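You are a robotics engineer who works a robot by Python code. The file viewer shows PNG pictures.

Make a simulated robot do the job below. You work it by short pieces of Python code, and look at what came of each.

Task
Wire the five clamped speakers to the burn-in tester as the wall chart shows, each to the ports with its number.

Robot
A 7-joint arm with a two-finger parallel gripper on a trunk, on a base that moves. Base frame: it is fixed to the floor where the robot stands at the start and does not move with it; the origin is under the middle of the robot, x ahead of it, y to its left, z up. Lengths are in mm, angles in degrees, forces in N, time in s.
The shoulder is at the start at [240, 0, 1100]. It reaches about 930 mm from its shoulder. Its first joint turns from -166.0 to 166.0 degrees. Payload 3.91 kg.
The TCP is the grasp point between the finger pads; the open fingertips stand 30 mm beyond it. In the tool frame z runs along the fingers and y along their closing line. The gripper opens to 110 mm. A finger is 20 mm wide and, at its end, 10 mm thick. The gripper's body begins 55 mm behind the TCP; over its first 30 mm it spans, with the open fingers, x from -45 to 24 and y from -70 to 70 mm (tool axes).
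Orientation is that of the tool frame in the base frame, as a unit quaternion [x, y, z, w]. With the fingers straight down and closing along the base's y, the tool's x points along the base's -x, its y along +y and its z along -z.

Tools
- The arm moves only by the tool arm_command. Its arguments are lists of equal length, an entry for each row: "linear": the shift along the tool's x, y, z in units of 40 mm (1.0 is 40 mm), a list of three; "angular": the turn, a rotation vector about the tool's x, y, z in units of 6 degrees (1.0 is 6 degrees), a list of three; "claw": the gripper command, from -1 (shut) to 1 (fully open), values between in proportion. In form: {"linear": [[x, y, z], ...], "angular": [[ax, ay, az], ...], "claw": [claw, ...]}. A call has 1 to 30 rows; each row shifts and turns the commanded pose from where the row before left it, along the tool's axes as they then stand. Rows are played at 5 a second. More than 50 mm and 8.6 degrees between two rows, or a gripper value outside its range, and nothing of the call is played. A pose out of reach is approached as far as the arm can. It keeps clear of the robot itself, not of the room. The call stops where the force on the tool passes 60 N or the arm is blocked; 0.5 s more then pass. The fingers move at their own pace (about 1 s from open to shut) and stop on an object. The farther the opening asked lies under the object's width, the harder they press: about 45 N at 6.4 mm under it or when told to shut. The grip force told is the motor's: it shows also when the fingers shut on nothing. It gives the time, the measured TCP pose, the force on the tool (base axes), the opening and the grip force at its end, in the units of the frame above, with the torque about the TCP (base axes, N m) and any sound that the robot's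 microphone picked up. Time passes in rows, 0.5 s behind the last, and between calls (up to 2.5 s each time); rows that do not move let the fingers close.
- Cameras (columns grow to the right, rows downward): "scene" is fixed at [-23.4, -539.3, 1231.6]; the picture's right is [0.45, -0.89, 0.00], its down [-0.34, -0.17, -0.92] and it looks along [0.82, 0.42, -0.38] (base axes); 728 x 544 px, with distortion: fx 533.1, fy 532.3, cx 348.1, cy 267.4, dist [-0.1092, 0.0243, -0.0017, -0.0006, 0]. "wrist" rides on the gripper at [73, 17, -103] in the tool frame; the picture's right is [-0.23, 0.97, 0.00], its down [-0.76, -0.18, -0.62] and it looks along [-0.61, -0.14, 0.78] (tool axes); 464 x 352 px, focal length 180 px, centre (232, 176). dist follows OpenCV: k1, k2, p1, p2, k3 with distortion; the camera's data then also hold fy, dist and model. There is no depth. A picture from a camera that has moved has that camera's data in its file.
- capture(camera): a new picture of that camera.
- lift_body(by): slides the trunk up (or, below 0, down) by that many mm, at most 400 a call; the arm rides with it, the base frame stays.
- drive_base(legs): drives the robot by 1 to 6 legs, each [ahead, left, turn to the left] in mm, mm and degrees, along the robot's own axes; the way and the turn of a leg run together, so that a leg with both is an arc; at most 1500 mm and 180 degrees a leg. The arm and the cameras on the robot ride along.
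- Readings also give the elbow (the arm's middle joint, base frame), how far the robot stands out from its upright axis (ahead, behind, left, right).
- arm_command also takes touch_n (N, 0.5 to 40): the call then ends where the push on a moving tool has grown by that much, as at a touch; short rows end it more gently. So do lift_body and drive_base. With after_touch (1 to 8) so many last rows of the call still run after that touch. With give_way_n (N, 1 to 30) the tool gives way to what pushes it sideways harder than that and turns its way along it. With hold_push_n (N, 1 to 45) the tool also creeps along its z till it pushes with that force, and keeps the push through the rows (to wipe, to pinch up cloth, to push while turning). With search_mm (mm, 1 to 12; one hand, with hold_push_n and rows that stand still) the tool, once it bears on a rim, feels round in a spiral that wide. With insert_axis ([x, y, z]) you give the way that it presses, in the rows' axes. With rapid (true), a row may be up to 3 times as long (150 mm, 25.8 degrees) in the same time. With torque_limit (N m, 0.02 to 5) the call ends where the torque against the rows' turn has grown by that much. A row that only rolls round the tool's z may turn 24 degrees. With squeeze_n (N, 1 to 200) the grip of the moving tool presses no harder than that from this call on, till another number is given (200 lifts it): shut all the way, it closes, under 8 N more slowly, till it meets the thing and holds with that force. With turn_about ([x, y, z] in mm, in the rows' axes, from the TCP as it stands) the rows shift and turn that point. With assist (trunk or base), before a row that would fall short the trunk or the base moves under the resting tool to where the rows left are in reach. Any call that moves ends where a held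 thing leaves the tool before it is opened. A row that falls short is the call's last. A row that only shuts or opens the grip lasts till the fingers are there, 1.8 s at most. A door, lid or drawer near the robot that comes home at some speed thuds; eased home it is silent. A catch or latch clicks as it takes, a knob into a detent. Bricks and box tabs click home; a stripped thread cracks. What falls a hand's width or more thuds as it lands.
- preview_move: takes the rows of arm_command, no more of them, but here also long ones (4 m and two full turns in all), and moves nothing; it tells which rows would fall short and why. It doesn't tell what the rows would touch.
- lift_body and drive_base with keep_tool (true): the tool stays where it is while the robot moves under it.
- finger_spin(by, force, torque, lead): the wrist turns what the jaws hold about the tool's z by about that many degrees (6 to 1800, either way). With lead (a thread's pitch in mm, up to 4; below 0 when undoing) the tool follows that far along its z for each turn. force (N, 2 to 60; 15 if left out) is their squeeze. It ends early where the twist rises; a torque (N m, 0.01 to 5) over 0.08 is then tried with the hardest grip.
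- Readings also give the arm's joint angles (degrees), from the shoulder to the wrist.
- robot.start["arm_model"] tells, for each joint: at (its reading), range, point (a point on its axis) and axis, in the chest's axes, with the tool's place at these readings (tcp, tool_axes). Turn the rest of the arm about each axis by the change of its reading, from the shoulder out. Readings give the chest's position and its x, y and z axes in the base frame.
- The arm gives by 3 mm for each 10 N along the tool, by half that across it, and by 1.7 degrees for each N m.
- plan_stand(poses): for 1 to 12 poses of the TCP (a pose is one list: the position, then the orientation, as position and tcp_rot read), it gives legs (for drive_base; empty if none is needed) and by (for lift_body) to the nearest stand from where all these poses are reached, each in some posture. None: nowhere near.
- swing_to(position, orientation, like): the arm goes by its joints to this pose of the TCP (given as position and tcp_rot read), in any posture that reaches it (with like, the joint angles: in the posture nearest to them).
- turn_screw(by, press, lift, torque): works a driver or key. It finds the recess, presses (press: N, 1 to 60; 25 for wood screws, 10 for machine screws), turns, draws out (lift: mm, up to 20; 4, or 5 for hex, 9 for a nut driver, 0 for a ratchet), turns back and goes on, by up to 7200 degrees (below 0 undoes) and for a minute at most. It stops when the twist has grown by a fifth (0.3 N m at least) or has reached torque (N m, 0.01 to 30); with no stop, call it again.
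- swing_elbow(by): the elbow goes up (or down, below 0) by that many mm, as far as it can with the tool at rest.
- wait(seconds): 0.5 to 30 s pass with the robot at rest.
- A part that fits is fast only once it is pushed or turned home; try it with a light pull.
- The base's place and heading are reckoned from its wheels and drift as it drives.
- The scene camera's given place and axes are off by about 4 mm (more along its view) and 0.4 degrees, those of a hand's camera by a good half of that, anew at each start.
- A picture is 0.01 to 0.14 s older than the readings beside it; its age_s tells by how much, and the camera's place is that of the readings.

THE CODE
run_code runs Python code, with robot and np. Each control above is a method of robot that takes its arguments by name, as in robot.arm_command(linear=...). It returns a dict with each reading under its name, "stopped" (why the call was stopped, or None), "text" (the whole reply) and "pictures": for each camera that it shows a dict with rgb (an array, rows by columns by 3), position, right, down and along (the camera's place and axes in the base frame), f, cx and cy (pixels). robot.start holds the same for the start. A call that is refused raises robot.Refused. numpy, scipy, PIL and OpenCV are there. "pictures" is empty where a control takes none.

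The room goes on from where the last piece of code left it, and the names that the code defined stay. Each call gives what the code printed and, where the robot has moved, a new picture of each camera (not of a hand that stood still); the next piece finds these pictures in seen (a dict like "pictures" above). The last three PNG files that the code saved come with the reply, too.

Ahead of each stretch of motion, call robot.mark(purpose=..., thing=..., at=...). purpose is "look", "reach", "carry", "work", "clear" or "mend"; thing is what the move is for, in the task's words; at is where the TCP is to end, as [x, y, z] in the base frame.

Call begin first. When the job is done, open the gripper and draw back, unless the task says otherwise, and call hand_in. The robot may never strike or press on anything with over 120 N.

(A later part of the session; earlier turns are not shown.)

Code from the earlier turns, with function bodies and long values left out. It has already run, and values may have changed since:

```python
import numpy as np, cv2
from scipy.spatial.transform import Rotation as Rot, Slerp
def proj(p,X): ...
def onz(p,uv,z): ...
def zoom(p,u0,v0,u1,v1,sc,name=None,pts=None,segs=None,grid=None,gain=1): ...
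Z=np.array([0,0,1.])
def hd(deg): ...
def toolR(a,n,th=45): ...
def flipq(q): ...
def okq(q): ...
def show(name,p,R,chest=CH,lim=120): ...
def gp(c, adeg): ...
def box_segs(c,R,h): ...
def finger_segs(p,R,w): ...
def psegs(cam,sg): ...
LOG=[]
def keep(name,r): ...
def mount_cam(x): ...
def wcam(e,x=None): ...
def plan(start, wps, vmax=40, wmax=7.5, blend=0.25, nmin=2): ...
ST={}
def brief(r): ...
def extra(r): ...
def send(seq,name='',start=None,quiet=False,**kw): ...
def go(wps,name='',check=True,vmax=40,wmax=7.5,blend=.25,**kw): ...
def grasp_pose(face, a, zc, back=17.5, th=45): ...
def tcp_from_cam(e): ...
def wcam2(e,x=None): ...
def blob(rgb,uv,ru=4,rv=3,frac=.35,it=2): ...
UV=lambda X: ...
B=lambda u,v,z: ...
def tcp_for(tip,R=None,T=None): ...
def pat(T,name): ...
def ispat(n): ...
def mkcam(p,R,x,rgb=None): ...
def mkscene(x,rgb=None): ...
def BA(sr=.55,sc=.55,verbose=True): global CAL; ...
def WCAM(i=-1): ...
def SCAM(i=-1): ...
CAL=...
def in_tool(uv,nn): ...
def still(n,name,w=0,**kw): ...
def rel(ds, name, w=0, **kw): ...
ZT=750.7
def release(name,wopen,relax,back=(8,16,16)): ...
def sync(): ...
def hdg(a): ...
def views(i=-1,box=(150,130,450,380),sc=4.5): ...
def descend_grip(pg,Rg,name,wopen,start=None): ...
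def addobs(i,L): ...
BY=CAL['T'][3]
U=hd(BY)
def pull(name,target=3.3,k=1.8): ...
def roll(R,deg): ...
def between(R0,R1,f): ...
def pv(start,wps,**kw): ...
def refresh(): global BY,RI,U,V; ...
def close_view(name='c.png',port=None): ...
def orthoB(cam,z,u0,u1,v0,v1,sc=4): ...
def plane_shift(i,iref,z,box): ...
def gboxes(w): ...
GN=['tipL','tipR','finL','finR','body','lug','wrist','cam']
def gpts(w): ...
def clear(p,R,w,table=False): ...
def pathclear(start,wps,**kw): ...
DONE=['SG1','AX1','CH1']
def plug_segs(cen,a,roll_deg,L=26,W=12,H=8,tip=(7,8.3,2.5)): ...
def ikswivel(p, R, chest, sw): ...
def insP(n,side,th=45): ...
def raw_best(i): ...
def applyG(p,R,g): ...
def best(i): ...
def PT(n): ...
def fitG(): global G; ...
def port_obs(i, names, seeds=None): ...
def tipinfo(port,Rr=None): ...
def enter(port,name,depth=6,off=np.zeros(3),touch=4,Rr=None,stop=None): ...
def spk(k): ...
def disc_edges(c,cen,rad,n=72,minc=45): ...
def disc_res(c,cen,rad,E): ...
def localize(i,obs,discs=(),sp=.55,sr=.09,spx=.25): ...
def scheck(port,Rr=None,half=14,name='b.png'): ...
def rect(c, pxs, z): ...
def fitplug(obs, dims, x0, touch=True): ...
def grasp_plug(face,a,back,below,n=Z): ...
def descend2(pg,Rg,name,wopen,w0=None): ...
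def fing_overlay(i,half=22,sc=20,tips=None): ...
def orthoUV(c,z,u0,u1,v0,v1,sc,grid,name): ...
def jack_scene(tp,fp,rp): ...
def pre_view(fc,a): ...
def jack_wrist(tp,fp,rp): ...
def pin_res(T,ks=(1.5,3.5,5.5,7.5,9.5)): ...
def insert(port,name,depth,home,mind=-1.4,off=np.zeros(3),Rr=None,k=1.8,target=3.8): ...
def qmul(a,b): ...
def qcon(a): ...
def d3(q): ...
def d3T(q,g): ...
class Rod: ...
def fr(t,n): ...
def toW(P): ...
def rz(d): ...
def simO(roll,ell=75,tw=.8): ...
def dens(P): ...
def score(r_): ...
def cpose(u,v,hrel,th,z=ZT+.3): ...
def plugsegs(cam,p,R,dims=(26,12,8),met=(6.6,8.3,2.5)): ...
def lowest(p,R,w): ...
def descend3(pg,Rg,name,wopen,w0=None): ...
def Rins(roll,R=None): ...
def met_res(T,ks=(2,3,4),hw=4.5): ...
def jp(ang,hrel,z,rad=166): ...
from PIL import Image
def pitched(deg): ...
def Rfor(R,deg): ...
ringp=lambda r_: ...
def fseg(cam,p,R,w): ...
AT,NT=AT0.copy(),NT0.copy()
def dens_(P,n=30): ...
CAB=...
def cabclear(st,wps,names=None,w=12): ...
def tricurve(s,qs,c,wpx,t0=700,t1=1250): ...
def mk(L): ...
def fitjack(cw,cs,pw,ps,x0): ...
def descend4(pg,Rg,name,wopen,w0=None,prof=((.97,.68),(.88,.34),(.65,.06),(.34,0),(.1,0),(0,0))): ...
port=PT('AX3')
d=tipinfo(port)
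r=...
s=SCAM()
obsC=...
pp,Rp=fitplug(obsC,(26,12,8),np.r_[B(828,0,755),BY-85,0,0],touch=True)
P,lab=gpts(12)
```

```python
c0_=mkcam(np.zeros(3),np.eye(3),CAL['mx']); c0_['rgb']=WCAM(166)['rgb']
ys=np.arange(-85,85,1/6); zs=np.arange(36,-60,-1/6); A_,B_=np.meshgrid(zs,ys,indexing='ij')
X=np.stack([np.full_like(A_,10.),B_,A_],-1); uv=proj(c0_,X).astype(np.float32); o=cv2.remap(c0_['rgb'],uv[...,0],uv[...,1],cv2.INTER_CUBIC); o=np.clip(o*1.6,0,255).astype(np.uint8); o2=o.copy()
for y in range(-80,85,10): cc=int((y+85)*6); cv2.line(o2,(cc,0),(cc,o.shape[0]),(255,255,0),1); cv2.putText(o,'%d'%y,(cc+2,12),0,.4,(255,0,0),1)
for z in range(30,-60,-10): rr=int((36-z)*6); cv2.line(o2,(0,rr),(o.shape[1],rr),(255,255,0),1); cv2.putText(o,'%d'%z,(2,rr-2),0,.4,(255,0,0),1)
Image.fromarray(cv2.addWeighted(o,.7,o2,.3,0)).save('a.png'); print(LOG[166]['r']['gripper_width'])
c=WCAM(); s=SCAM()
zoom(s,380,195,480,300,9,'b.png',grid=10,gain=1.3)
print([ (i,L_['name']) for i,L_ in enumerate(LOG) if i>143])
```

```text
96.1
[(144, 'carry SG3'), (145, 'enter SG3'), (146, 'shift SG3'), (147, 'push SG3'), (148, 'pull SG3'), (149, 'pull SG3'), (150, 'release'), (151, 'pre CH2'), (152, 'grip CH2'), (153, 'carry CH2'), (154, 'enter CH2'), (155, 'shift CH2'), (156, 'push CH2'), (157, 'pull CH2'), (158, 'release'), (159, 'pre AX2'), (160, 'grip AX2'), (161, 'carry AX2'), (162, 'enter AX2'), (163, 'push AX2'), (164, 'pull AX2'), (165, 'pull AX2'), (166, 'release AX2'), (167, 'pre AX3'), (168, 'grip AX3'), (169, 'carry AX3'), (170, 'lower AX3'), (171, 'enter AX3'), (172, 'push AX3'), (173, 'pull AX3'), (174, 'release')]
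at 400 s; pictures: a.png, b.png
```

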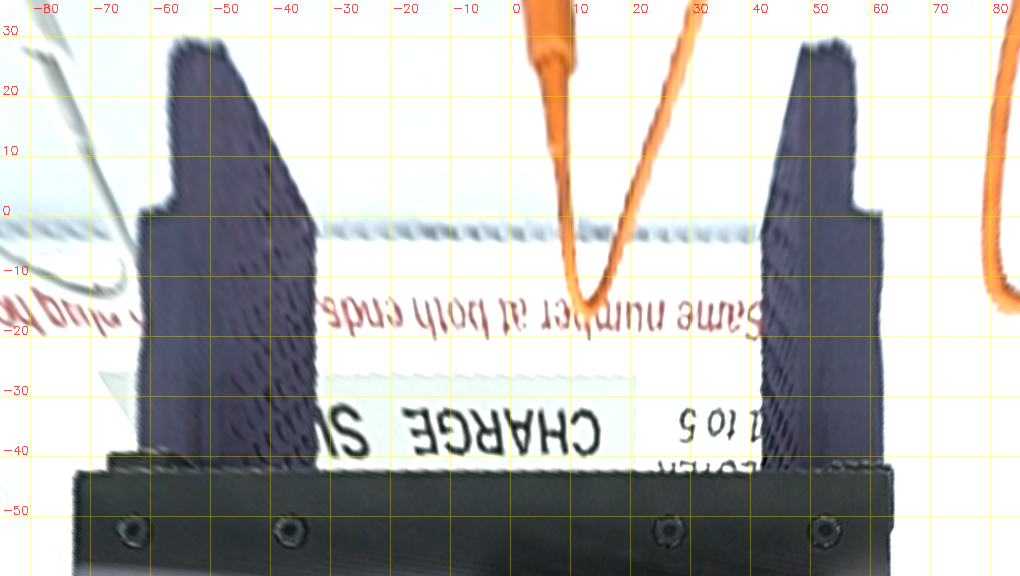

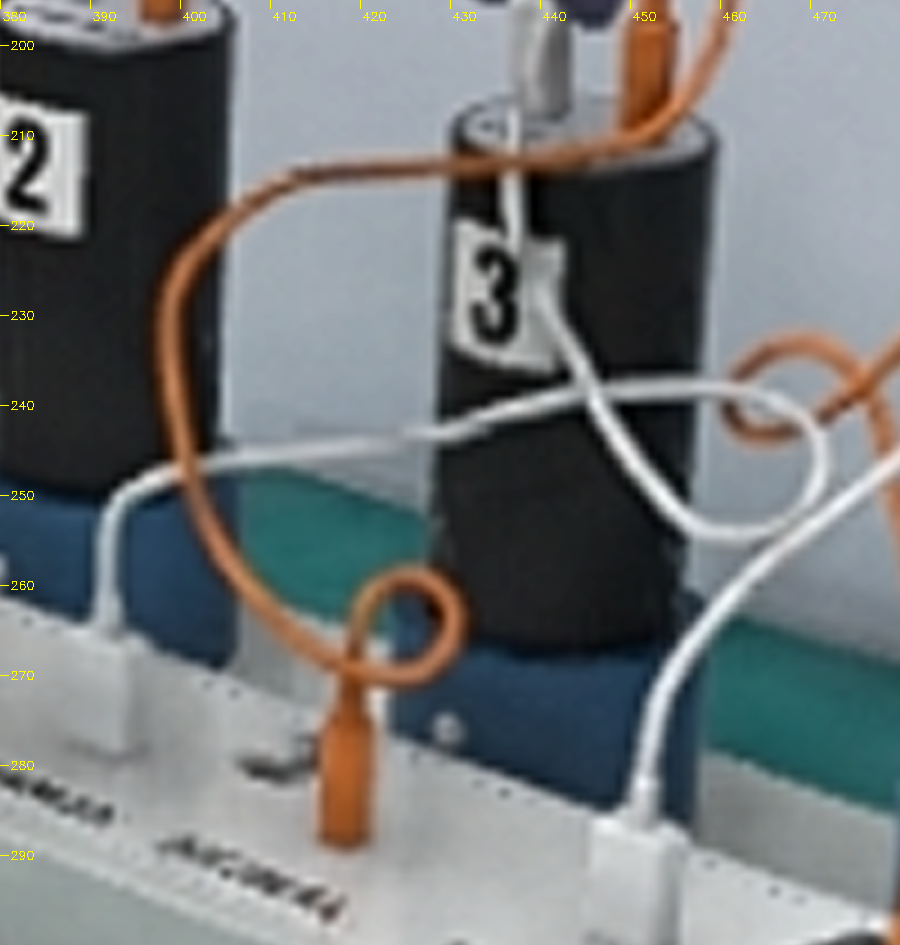

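```python
o=tricurve(s,[(440,212.3),(425,213.3),(412,215),(403,221),(399,230),(399.5,242),(403,254)],c,[(215,125),(216,113),(222,102),(235,88),(260,70),(278,50),(286,25),(290,0),(290,-30)],900,1400)
def gp2(w):
    out=[];lab=[]
    def bx(n_,lo,hi,st=2.):
        g=[np.linspace(a_,b_,max(2,int(np.ceil((b_-a_)/st))+1)) for a_,b_ in zip(lo,hi)]; Q=np.stack(np.meshgrid(*g,indexing='ij'),-1).reshape(-1,3)
        m=((Q==np.array(lo))|(Q==np.array(hi))).any(1); out.append(Q[m]); lab.extend([n_]*m.sum())
    for sg,nm in((-1,'L'),(1,'R')):
        y=sorted([sg*w/2,sg*(w/2+9)]); bx('tip'+nm,[-10,y[0],0],[10,y[1],30])
        y=sorted([sg*w/2,sg*(w/2+14)]); bx('fin'+nm,[-10,y[0],-42],[10,y[1],1])
        y=sorted([sg*w/2,sg*(w/2+20)]); bx('car'+nm,[-14,y[0],-55],[14,y[1],-42])
    bx('body',[-24,-62,-105],[24,62,-55],4); bx('lug',[-45,-30,-105],[-24,30,-55],4); bx('spec',[-45,-70,-85],[24,70,-55],4)
    return np.concatenate(out),np.array(lab)
def wallclear(p,R,w):
    P,lab=gp2(w); W=P@R.T+p; u=W@U; z=W[:,2]; du=846-u; dz=z-799.7
    d=np.where((du>0)&(dz>0),np.hypot(du,dz),np.maximum(du,dz))
    return {n_:round(float(d[lab==n_].min()),1) for n_ in('tipL','finL','carL','body','lug','spec')},round(float(z.min()-ZT),1)
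def gappose(ui,v,h,th,psi,w,low=.5):
    R=toolR(hd(BY+h),Z,th)@Rot.from_rotvec([np.radians(psi),0,0]).as_matrix()
    p=B(ui,v,ZT)-R@np.array([-10,-w/2,30.]); P,lab=gp2(w); p=p+Z*(ZT+low-(P@R.T+p)[:,2].min()); return p,R
for th in (45,40,35):
    for psi in (8,10,12):
        p_,R_=gappose(835,11,-90,th,psi,18); print(th,psi,UV(R_[:,2]).round(2),UV(R_[:,1]).round(2),wallclear(p_,R_,18),'inner corner h %.1f'%((p_+R_@[-10,-9,30])[2]-ZT))
```

```text
(440, 212.3) [981.  67. 928.] 0.3 [223. 101.]
(425, 213.3) [965.  91. 924.] 0.2 [248.  79.]
(412, 215) [951. 112. 919.] 0.0 [277.  51.]
(403, 221) [933. 119. 909.] 0.3 [289.   8.]
(399, 230) [929. 126. 890.] 5.2 [294. -34.]
(399.5, 242) [957. 147. 852.] 20.0 [305. -43.]
(403, 254) [990. 163. 811.] 19.5 [304. -43.]
45 8 [ 0.14 -0.7  -0.7 ] [-0.99 -0.1  -0.1 ] ({'tipL': 2.1, 'finL': 1.2, 'carL': 3.9, 'body': 6.2, 'lug': 2.0, 'spec': -7.8}, 0.5) inner corner h 3.2
45 10 [ 0.17 -0.7  -0.7 ] [-0.98 -0.12 -0.12] ({'tipL': 2.1, 'finL': 2.2, 'carL': 6.0, 'body': 7.3, 'lug': 5.1, 'spec': -6.7}, 0.5) inner corner h 3.8
45 12 [ 0.21 -0.69 -0.69] [-0.98 -0.15 -0.15] ({'tipL': 2.2, 'finL': 3.3, 'carL': 8.4, 'body': 8.6, 'lug': 8.1, 'spec': -5.0}, 0.5) inner corner h 4.5
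40 8 [ 0.14 -0.64 -0.76] [-0.99 -0.09 -0.11] ({'tipL': 2.1, 'finL': 1.2, 'carL': 8.6, 'body': 12.3, 'lug': 2.0, 'spec': -1.0}, 0.5) inner corner h 3.4
40 10 [ 0.17 -0.63 -0.75] [-0.98 -0.11 -0.13] ({'tipL': 2.1, 'finL': 2.2, 'carL': 10.2, 'body': 13.6, 'lug': 5.1, 'spec': 0.6}, 0.5) inner corner h 4.1
40 12 [ 0.21 -0.63 -0.75] [-0.98 -0.13 -0.16] ({'tipL': 2.2, 'finL': 3.3, 'carL': 12.2, 'body': 15.1, 'lug': 8.1, 'spec': 1.6}, 0.5) inner corner h 4.8
35 8 [ 0.14 -0.57 -0.81] [-0.99 -0.08 -0.11] ({'tipL': 2.1, 'finL': 1.2, 'carL': 13.0, 'body': 18.0, 'lug': 6.2, 'spec': 6.2}, 0.5) inner corner h 3.6
35 10 [ 0.17 -0.56 -0.81] [-0.98 -0.1  -0.14] ({'tipL': 2.1, 'finL': 2.2, 'carL': 14.5, 'body': 19.5, 'lug': 8.5, 'spec': 7.5}, 0.5) inner corner h 4.3
35 12 [ 0.21 -0.56 -0.8 ] [-0.98 -0.12 -0.17] ({'tipL': 2.2, 'finL': 3.3, 'carL': 16.2, 'body': 20.9, 'lug': 11.2, 'spec': 9.1}, 0.5) inner corner h 5.1
at 400 s; pictures: none, as the robot has not moved
```

```python
CAB['O3']=[(1005,55,935),(981,67,928),(965,91,924),(951,112,919),(933,119,909),(910,112,890),(890,90,865),(880,55,845),(885,22,848),(895,35,863),(895,45,840)]
CAB['W2']=[(897,114,842),(898,111,859),(905,85,872),(925,45,885),(945,5,900),(940,-20,890),(935,0,872),(960,45,910),(990,75,935),(1005,88,970)]
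pg,Rg=gappose(835,13,-90,38,10,18); pq=pg-U*5+Z*17
sync(); pb,Rb=best(-1); print(UV(pb),UV(pg),wallclear(pq,Rg,18))
wps=[(B(868,58,980),between(Rb,Rg,.22),18),(B(812,38,895),between(Rb,Rg,.72),18),(pq+Z*28-U*5,Rg,18),(pq,Rg,18)]
pc=pathclear((pb,Rb,16),wps); pr_=pv((pb,Rb,16),wps); print(pc,pr_,cabclear((pb,Rb,16),wps,['W2','O3'],w=18))
print([min(wallclear(x[0],x[1],18)[0].values()) for x in plan((pb,Rb,16),wps)])
print(pv((pb,Rb,16),wps+[(pg,Rg,18)]),clear(pg,Rg,18))
```

```text
[956.81  63.94 989.52] [820.93  22.35 783.1 ] ({'tipL': 7.1, 'finL': 7.2, 'carL': 29.7, 'body': 33.5, 'lug': 21.9, 'spec': 20.7}, 17.5)
(19, 18, (2.6, 'tester', np.str_('finL'))) (19, 'every row is in reach') {'W2': (29.9, 0, 'tipR'), 'O3': (16.4, 18, 'body')}
[160.9, 158.3, 155.6, 152.8, 144.4, 134.3, 124.2, 114.3, 104.6, 94.4, 82.9, 72.2, 58.5, 44.1, 29.3, 16.2, 10.6, 8.0, 7.1]
(20, 'every row is in reach') (-2.4, 'tester', np.str_('finL'))
at 400 s; pictures: scene, wrist
```

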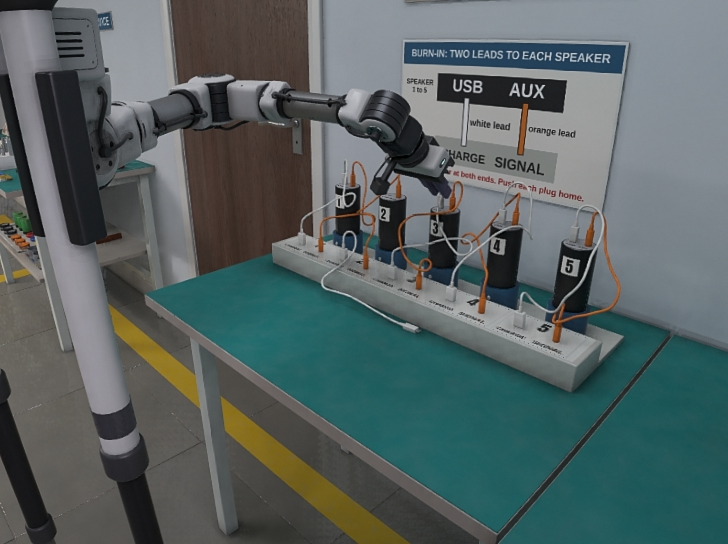

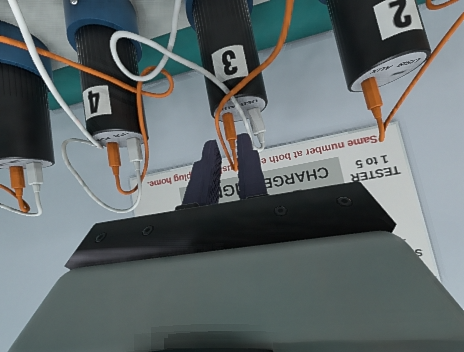

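```python
wps=[(B(868,58,980),between(Rb,Rg,.22),18),(B(808,38,895),between(Rb,Rg,.72),18),(pq+Z*28-U*9,Rg,18),(pq-U*1,Rg,18)]
robot.mark(purpose='reach',thing='white lead 2, small plug',at=pg.round().tolist())
r=go(wps,'pre UC2')
c=WCAM(); s=SCAM()
wl=proj(c,np.array([B(846,v_,z_) for z_ in (ZT,799.7) for v_ in (-60,40)]))
zoom(c,175,100,265,190,10,'a.png',grid=5,segs=plugsegs(c,pp,Rp)+[(wl[0],wl[1]),(wl[2],wl[3])],gain=1.2)
zoom(s,370,280,440,345,14,'b.png',grid=5)
```

```text
pre UC2 19 rows t 404.1 p [779.4, -236.2, 798.4] F [-0.7, -0.1, 0.5] T [0.0, -0.02, 0.03] w 17.8 gf 0 q [-30, 45, 85, 117, -60, -74, -152] stop None | joints allow a turn about the tool's z of: [360.0, -30.0]
    err [ 0.31  3.87 -1.7 ] [0.14 0.1  0.21]
at 404 s; pictures: scene, wrist, a.png, b.png
```

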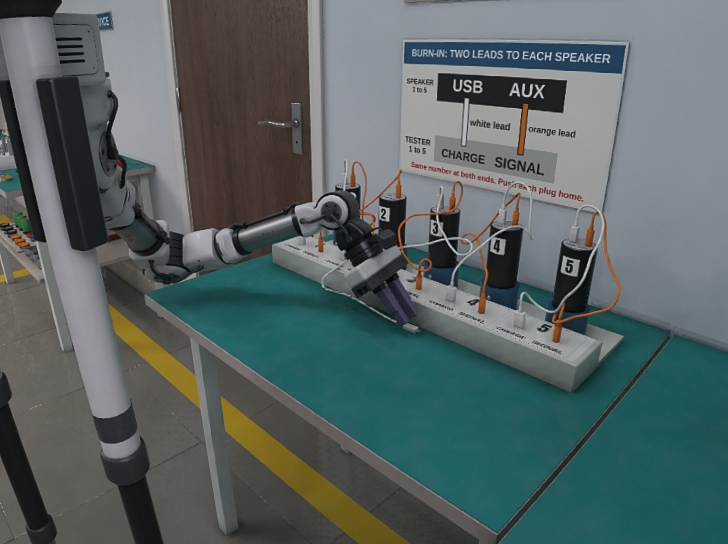

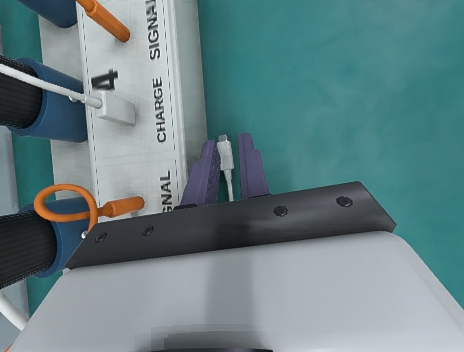

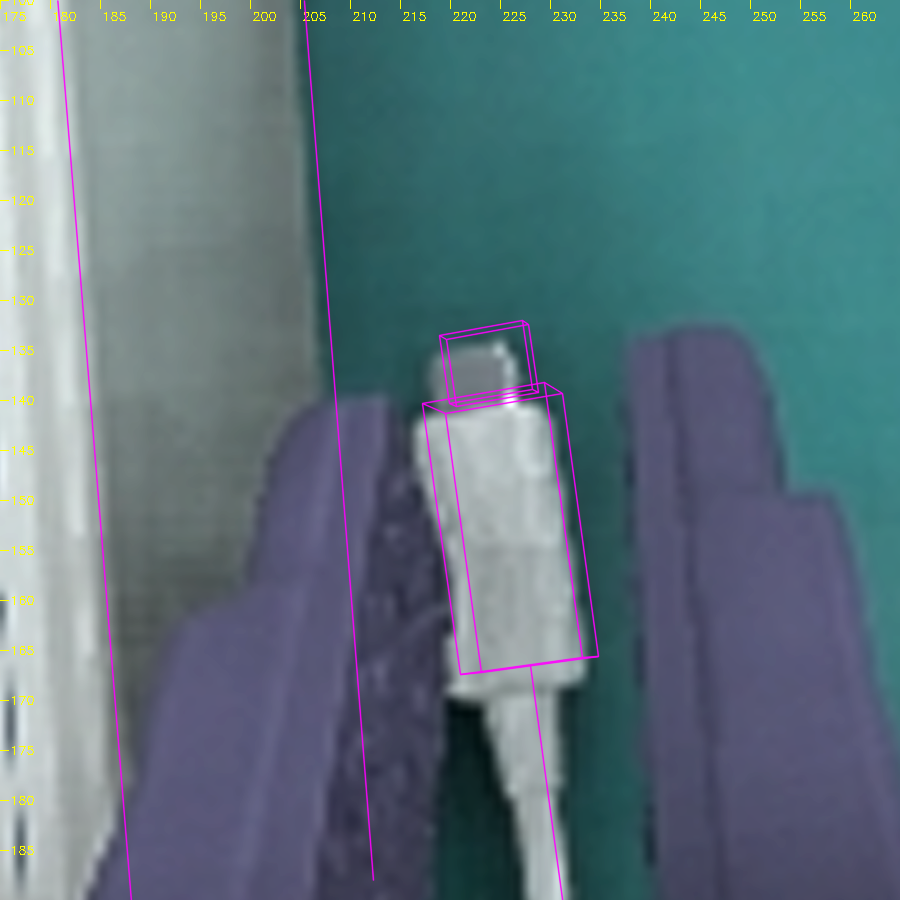

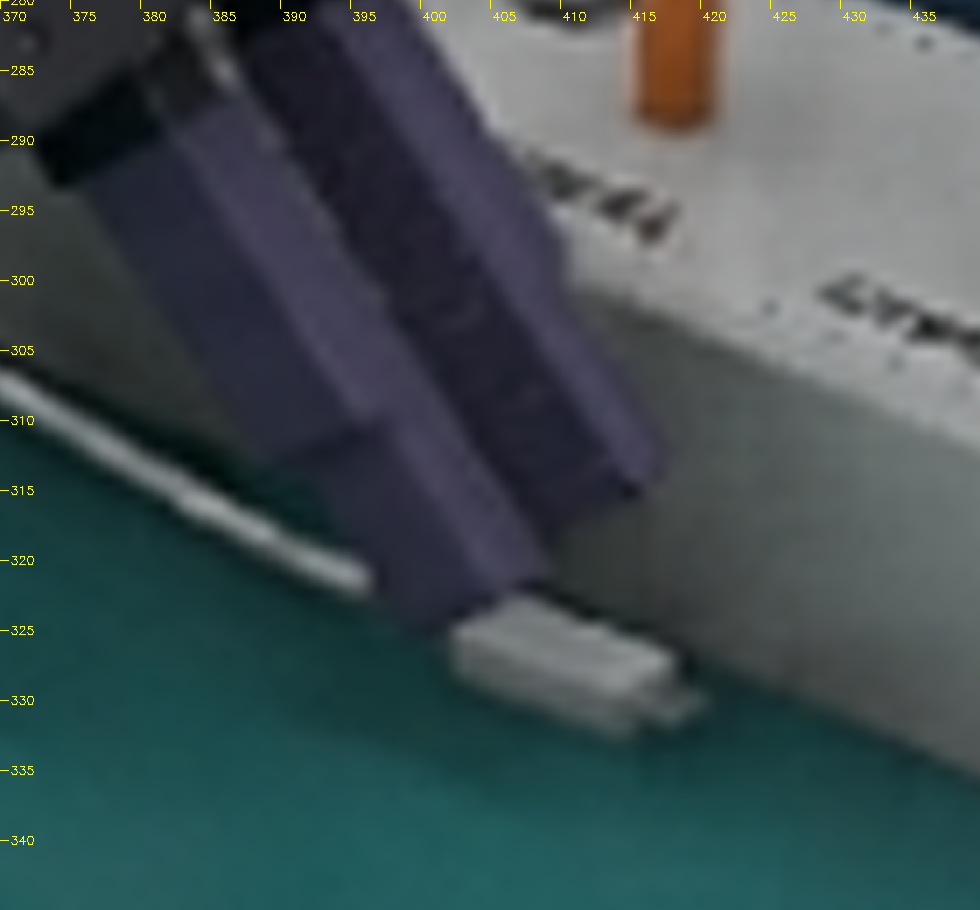

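```python
print(r['text']); print('elbow',UV(np.array(r['elbow'])))
zoom(c,195,115,245,180,14,'a.png',grid=5,gain=1.3)
for q in [(204.2,100),(205.7,120),(207,138)]: print('wall',UV(onz(c,q,ZT)))
for q in [(216.3,142.3),(228.3,140.0),(232.3,167.8),(219.7,169.6)]: print('plug',UV(onz(c,q,ZT+8)))
pb,Rb=best(-1); print('inner corner',UV(pb+Rb@[-10,-8.9,30]))
zoom(s,110,190,330,330,5,'b.png',grid=10,gain=1.3)
```

```text
t: 404.1
position: [779.4, -236.2, 798.4]
tcp_rot: [-0.574, 0.748, -0.255, -0.215]
contact_force: [-0.7, -0.1, 0.5]
ft_torque: [0.0, -0.02, 0.03]
gripper_width: 17.8
gripper_force: 0.0
joint angles: [-29.7, 44.9, 85.4, 116.9, -59.5, -74.1, -152.5]
elbow: [682.4, 219.7, 845.1]
joints allow a turn about the tool's z of: [360.0, -30.0]
trunk travel left (down, up): [-615.0, 67.0]
robot x, y, heading: [204.7, 122.8, 0.0]
stands out: [640.0, 340.0, 340.0, 390.0]
chest position: [342.8, 122.1, 1101.0]
chest axes: [[1.0, 0.0037, 0.0], [-0.0037, 1.0, 0.0], [0.0, 0.0, 1.0]]
elbow [575.96 426.86 845.1 ]
wall [847.27 -50.06 750.7 ]
wall [847.35 -29.79 750.7 ]
wall [847.48 -11.47 750.7 ]
plug [834.92  -4.53 758.7 ]
plug [822.78  -5.28 758.7 ]
plug [820.94  21.15 758.7 ]
plug [833.62  21.89 758.7 ]
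inner corner [826.99  12.45 771.24]
at 404 s; pictures: a.png, b.png
```

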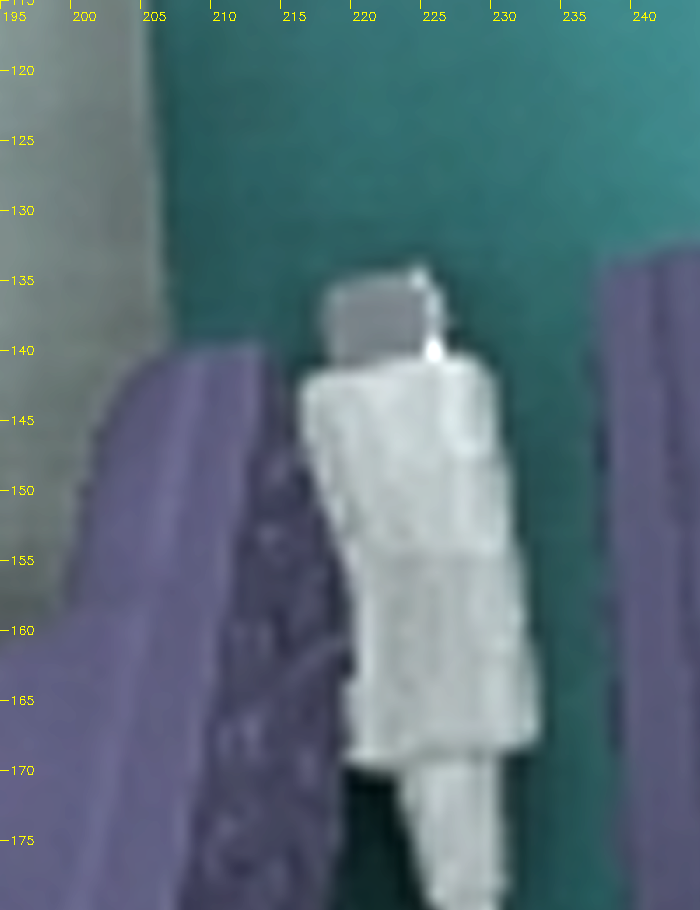

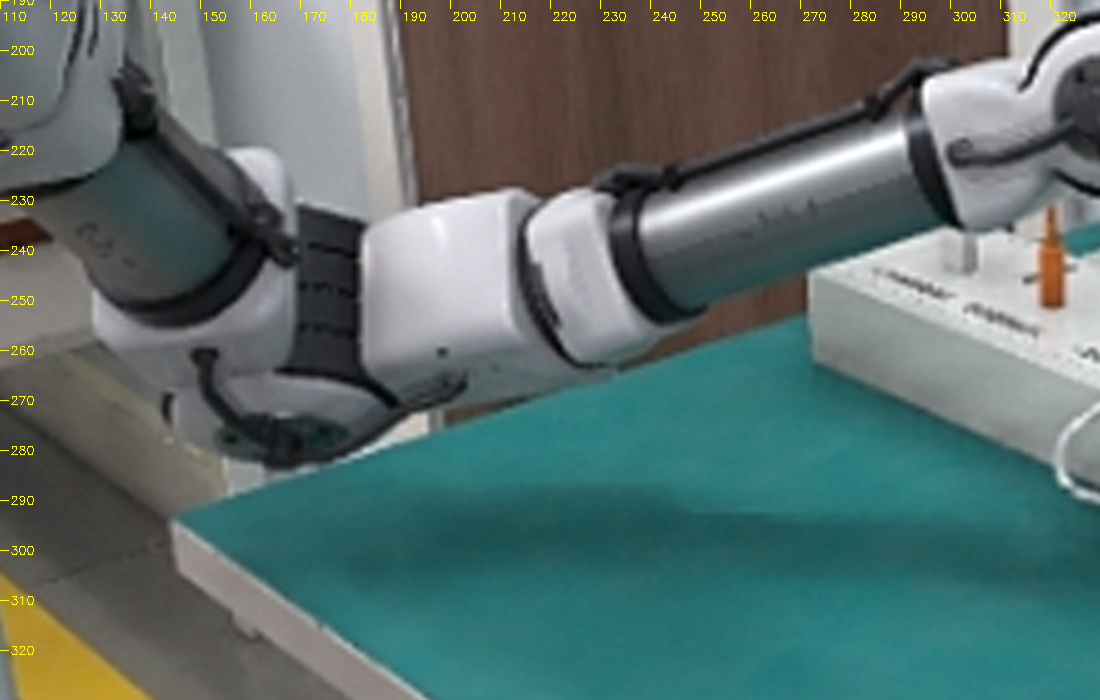

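```python
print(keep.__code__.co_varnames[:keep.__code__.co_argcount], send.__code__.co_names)
r=robot.swing_elbow(by=70); print(r['text'])
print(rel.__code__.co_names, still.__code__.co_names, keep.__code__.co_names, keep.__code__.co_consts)
```

```text
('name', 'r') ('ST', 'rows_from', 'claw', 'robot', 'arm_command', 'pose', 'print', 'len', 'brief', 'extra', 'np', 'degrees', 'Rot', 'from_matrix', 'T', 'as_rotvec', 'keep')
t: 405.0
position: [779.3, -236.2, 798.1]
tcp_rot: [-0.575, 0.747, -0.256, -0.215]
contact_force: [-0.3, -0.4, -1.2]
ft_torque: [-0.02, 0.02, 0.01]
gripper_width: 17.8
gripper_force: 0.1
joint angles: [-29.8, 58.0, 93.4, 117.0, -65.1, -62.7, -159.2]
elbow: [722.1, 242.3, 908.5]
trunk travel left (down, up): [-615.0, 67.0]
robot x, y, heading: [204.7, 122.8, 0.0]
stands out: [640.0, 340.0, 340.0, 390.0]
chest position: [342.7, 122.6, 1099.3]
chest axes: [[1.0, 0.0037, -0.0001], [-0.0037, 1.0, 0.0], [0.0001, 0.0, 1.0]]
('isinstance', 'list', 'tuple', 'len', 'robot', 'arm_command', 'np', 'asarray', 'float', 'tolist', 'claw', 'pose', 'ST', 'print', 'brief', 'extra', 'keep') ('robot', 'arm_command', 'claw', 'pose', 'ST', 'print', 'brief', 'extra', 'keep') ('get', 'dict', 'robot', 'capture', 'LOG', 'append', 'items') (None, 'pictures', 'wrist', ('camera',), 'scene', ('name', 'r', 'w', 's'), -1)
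at 405 s; pictures: scene, wrist
```

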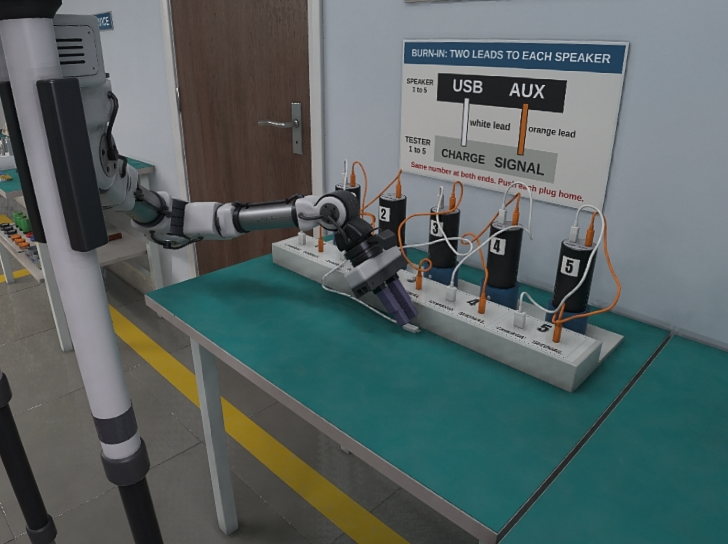

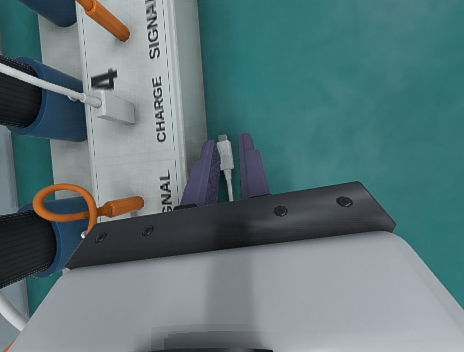

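```python
keep('elbow',r); ST['r']=r
pb,Rb=best(159+17-1) if False else best(-2)
IC=np.array([-10,-8.9,30.]); ic=UV(pb+Rb@IC); print(ic)
dW=B(835.7,14.6,ZT+11.5)-(pb+Rb@IC); dl=Rb.T@dW; dz=Rb.T@(Z*dW[2]); dh=dl-dz
r=rel([dh*.55+dz*.3,dh*.35+dz*.35,dh*.1+dz*.25,dz*.1],'over gap',touch_n=4)
def gapview():
    c=WCAM(); pb,Rb=best(-1); print('inner corner',UV(pb+Rb@IC),'elbow',ST['r']['elbow'])
    wl=proj(c,np.array([B(846,v_,ZT) for v_ in (-60,40)]))
    zoom(c,195,105,250,180,12,'a.png',grid=5,segs=[(wl[0],wl[1])],pts=proj(c,np.array([pb+Rb@IC])),gain=1.3); return c,pb,Rb
c,pb,Rb=gapview()
```

```text
[826.99  12.45 771.24]
over gap t 406.0 p [791.1, -237.4, 790.2] F [0.0, 0.9, -0.3] T [0.02, 0.0, 0.01] w 0.0 gf 35 q [-30, 57, 93, 115, -66, -62, -157] stop None | joints allow a turn about the tool's z of: [360.0, -30.0]
inner corner [836.7   14.24 761.94] elbow [721.9, 244.0, 905.7]
at 406 s; pictures: scene, wrist, a.png
```

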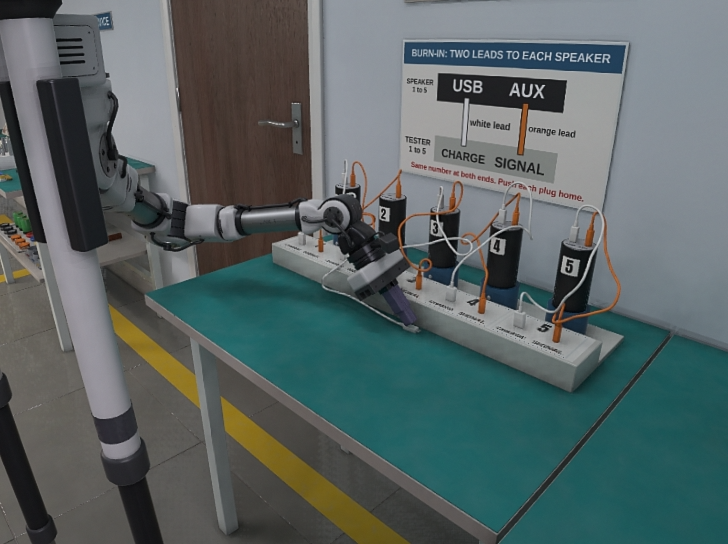

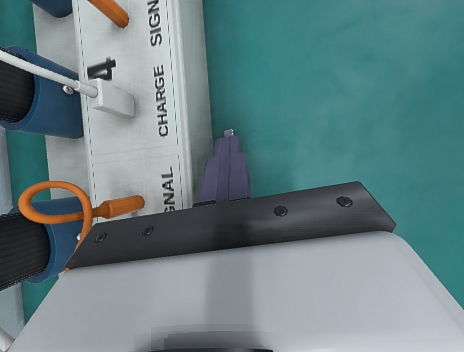

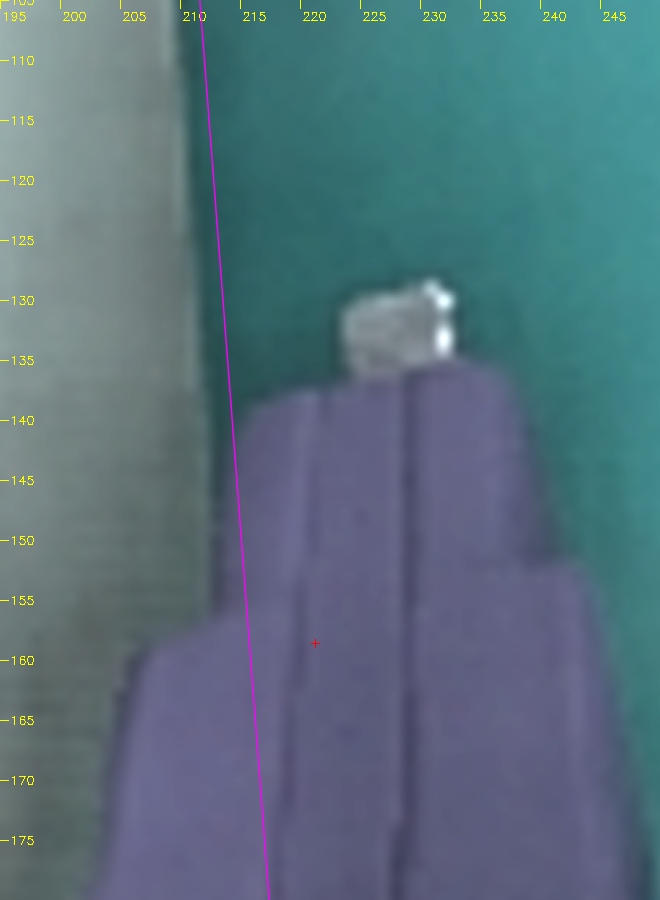

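```python
for q in [(209.4,105),(210.7,122),(212,140)]: print('wall',UV(onz(c,q,ZT)))
P_,lab_=gp2(18); low=(P_@Rb.T+pb)[:,2].min()-ZT; print(low)
dz=low-.6
r=send([(pb,Rb,18),(pb-Z*dz*.45,Rb,18),(pb-Z*dz*.8,Rb,18),(pb-Z*dz,Rb,18)],'into gap',start=(pb,Rb,0),touch_n=4)
c,pb,Rb=gapview(); print((P_@Rb.T+pb)[:,2].min()-ZT)
s=SCAM(); zoom(s,385,305,430,342,22,'b.png',grid=2,gain=1.5)
```

```text
wall [848.24 -38.58 750.7 ]
wall [848.26 -22.4  750.7 ]
wall [848.36  -5.19 750.7 ]
7.638434186834161
into gap 4 rows t 407.7 p [789.9, -238.0, 786.4] F [0.6, -0.1, 0.4] T [-0.01, 0.0, -0.02] w 18.1 gf 0 q [-30, 57, 94, 114, -65, -62, -157] stop stopped in row 4: the force on the tool changed by as much as was asked; the commanded pose now lies on the row's line, as far along as the tool got | joints allow a turn about the tool's z of: [360.0, -30.0] | stopped in row 4: the force on the tool changed by as much as was asked; the commanded pose now lies on the row's line, as far along as the tool got
    err [2.97 3.49 3.21] [-0.05 -0.04  0.17]
inner corner [836.48  14.75 758.7 ] elbow [723.6, 242.4, 901.0]
4.418097141907765
at 408 s; pictures: scene, wrist, a.png, b.png
```

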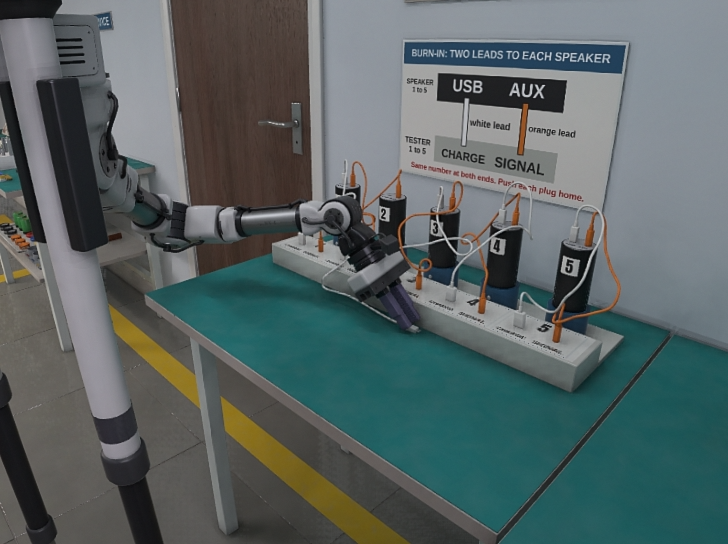

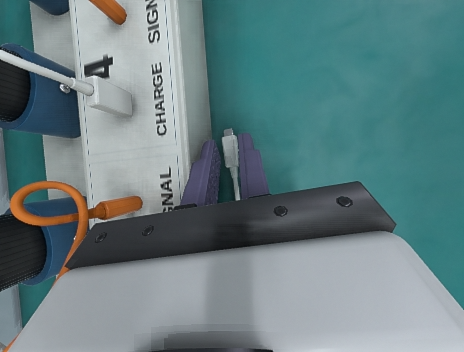

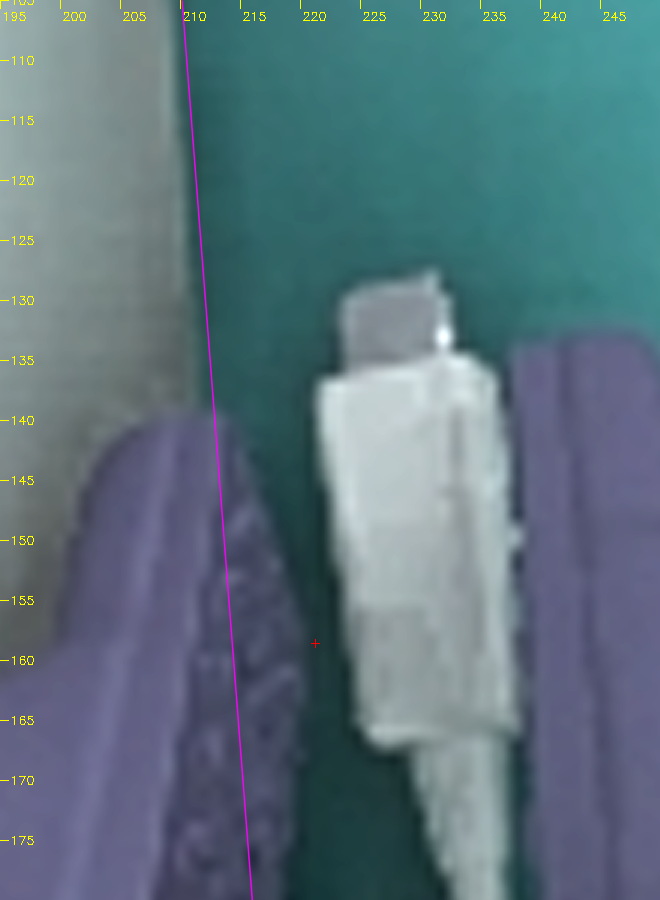

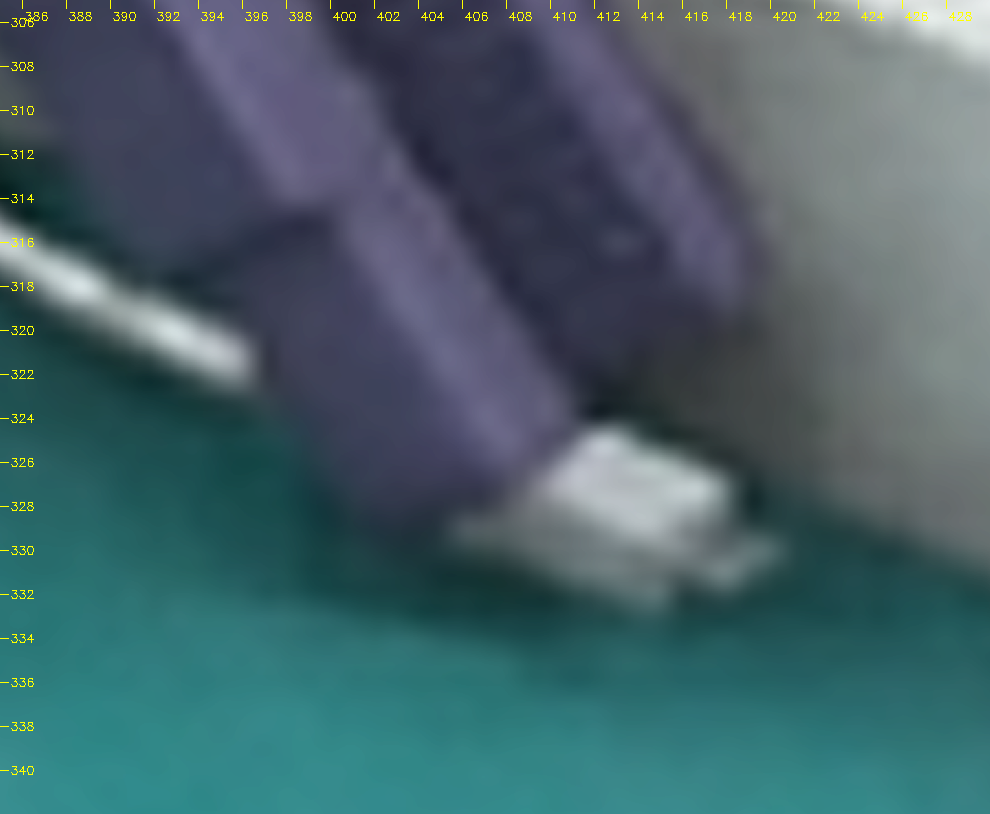

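```python
s=SCAM(); c=WCAM()
def boxsegs(cam,p,R,lo,hi):
    C={(i,j,k):p+R@np.array([(lo[0],hi[0])[i],(lo[1],hi[1])[j],(lo[2],hi[2])[k]],float) for i in(0,1) for j in(0,1) for k in(0,1)}
    return [(proj(cam,C[a]),proj(cam,C[b])) for a in C for b in C if a<b and sum(abs(np.subtract(a,b)))==1]
zoom(s,330,235,440,335,10,'a.png',grid=10,gain=1.6)
zoom(s,330,235,440,335,10,'b.png',grid=10,segs=boxsegs(s,pb,Rb,(-24,-62,-105),(24,62,-55))+boxsegs(s,pb,Rb,(-45,-30,-105),(-24,30,-55)),gain=1.6)
zoom(c,0,120,260,300,4.5,'c.png',grid=20,gain=1.3)
print(wallclear(pb,Rb,18.1)); print(r['text'])
```

```text
({'tipL': 0.5, 'finL': 0.5, 'carL': 15.4, 'body': 19.7, 'lug': 7.3, 'spec': 7.0}, 4.4)
t: 407.7
position: [789.9, -238.0, 786.4]
tcp_rot: [-0.574, 0.748, -0.255, -0.215]
contact_force: [0.6, -0.1, 0.4]
ft_torque: [-0.01, 0.0, -0.02]
gripper_width: 18.1
gripper_force: 0.1
joint angles: [-29.6, 57.0, 93.6, 114.4, -65.3, -61.9, -156.6]
elbow: [723.6, 242.4, 901.0]
joints allow a turn about the tool's z of: [360.0, -30.0]
trunk travel left (down, up): [-614.0, 68.0]
robot x, y, heading: [204.7, 122.8, 0.0]
stands out: [650.0, 340.0, 340.0, 391.0]
chest position: [342.6, 122.6, 1099.4]
chest axes: [[1.0, 0.0037, 0.0001], [-0.0037, 1.0, 0.0], [-0.0001, 0.0, 1.0]]
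stopped in row 4: the force on the tool changed by as much as was asked; the commanded pose now lies on the row's line, as far along as the tool got
at 408 s; pictures: a.png, b.png, c.png
```

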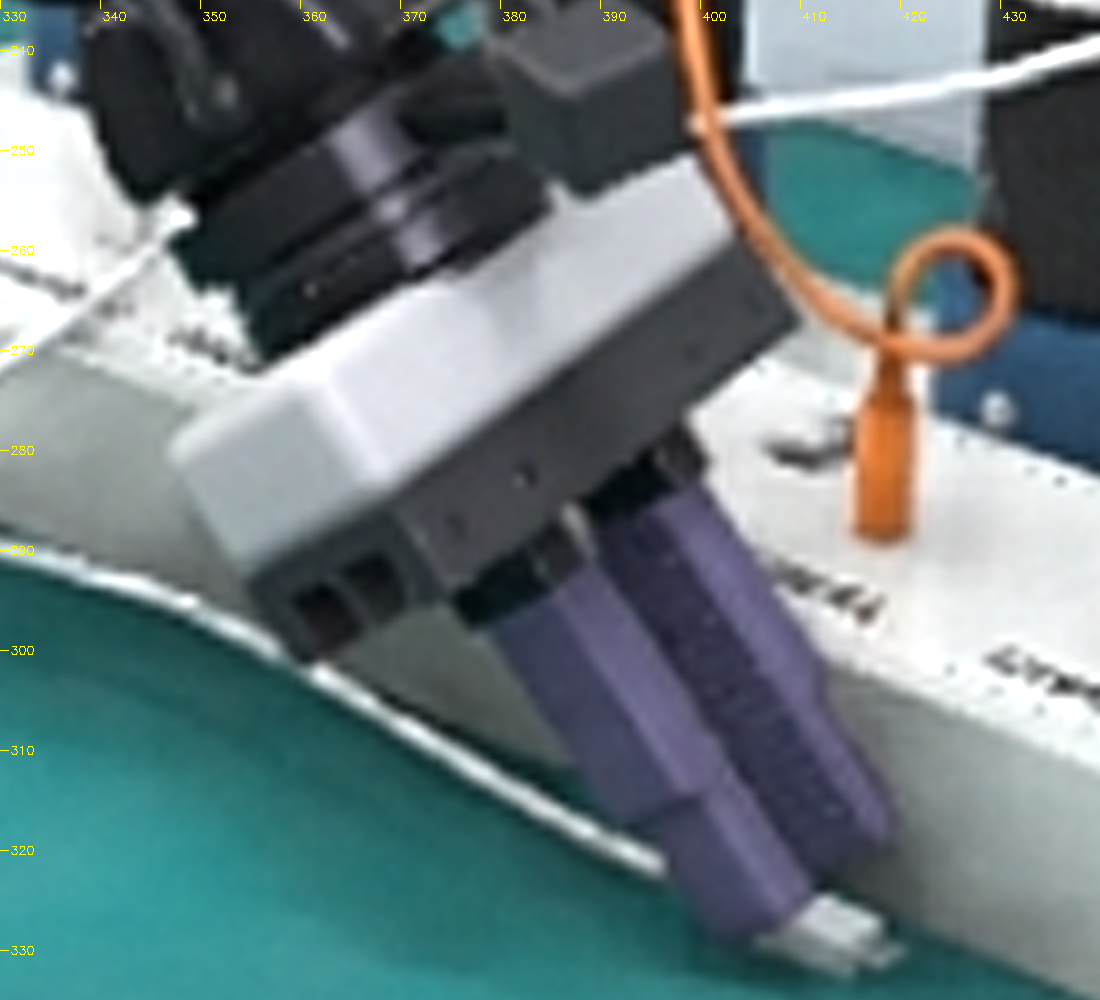

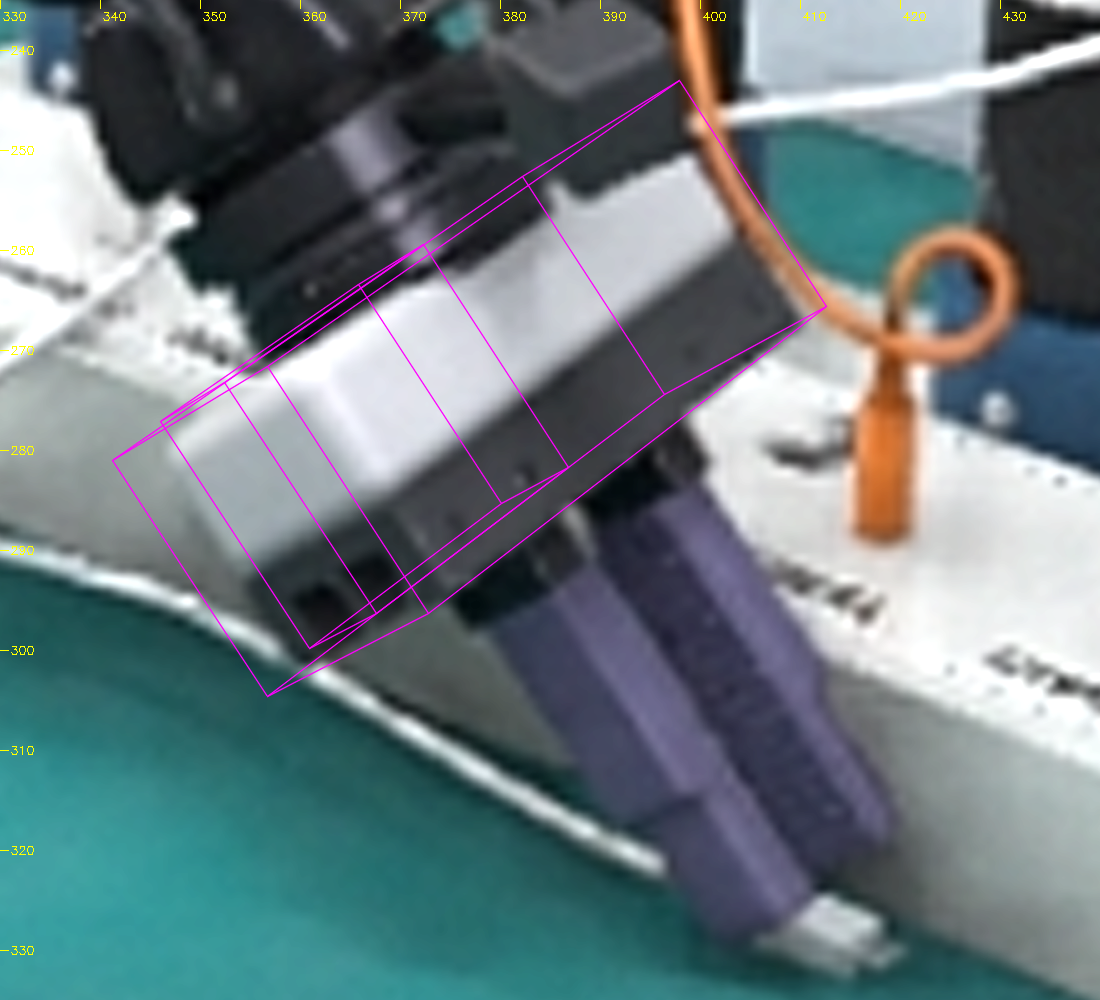

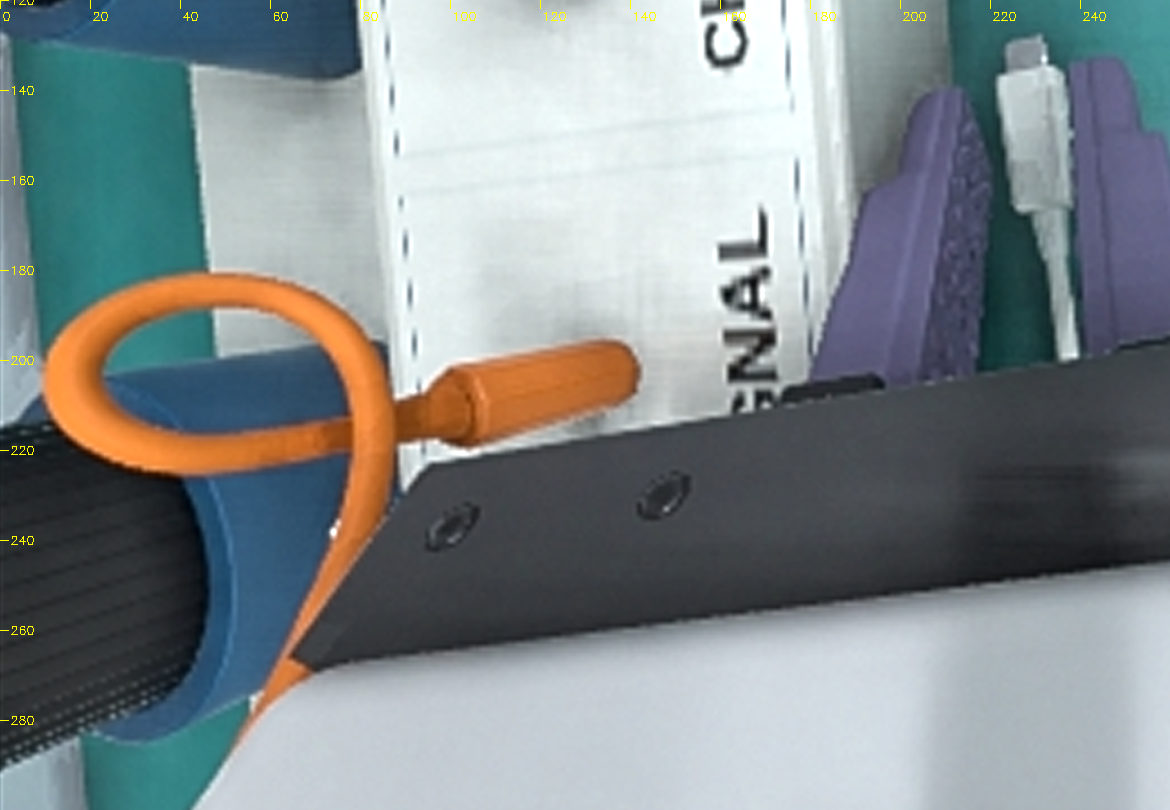

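```python
ic=UV(pb+Rb@IC); seq=[]
def gp_(du,psi,low):
    return gappose(ic[0]+du,ic[1],-90,38,psi,18,low)+(18,)
seq=[gp_(-1.3,10,3.6),gp_(-1.8,10,1.8),gp_(-2.2,10,.7),gp_(-5,9,.6),gp_(-9,7,.5),gp_(-11.5,5,.4),gp_(-12,5,.4)]
print([wallclear(x[0],x[1],18)[0] for x in seq[-2:]])
robot.mark(purpose='reach',thing='white lead 2, small plug',at=seq[-1][0].round().tolist())
r=send(seq,'into gap',start=(pb,Rb,18),touch_n=4.5)
c,pb,Rb=gapview(); print((P_@Rb.T+pb)[:,2].min()-ZT)
s=SCAM(); zoom(s,380,305,425,342,22,'b.png',grid=2,gain=1.5)
```

```text
[{'tipL': 12.1, 'finL': 9.6, 'carL': 11.4, 'body': 13.4, 'lug': 7.5, 'spec': 0.4}, {'tipL': 12.6, 'finL': 10.1, 'carL': 11.7, 'body': 13.4, 'lug': 8.0, 'spec': 0.4}]
into gap 7 rows t 409.3 p [782.0, -235.2, 783.6] F [0.0, -0.7, -0.2] T [-0.02, -0.01, 0.0] w 18.1 gf 0 q [-29, 57, 93, 113, -71, -63, -153] stop None | joints allow a turn about the tool's z of: [330.0, -30.0]
    err [4.05 1.91 1.56] [-0.09 -0.17  0.25]
inner corner [825.87  14.27 754.59] elbow [719.6, 237.8, 902.8]
1.9630430807891344
at 409 s; pictures: scene, wrist, a.png, b.png
```

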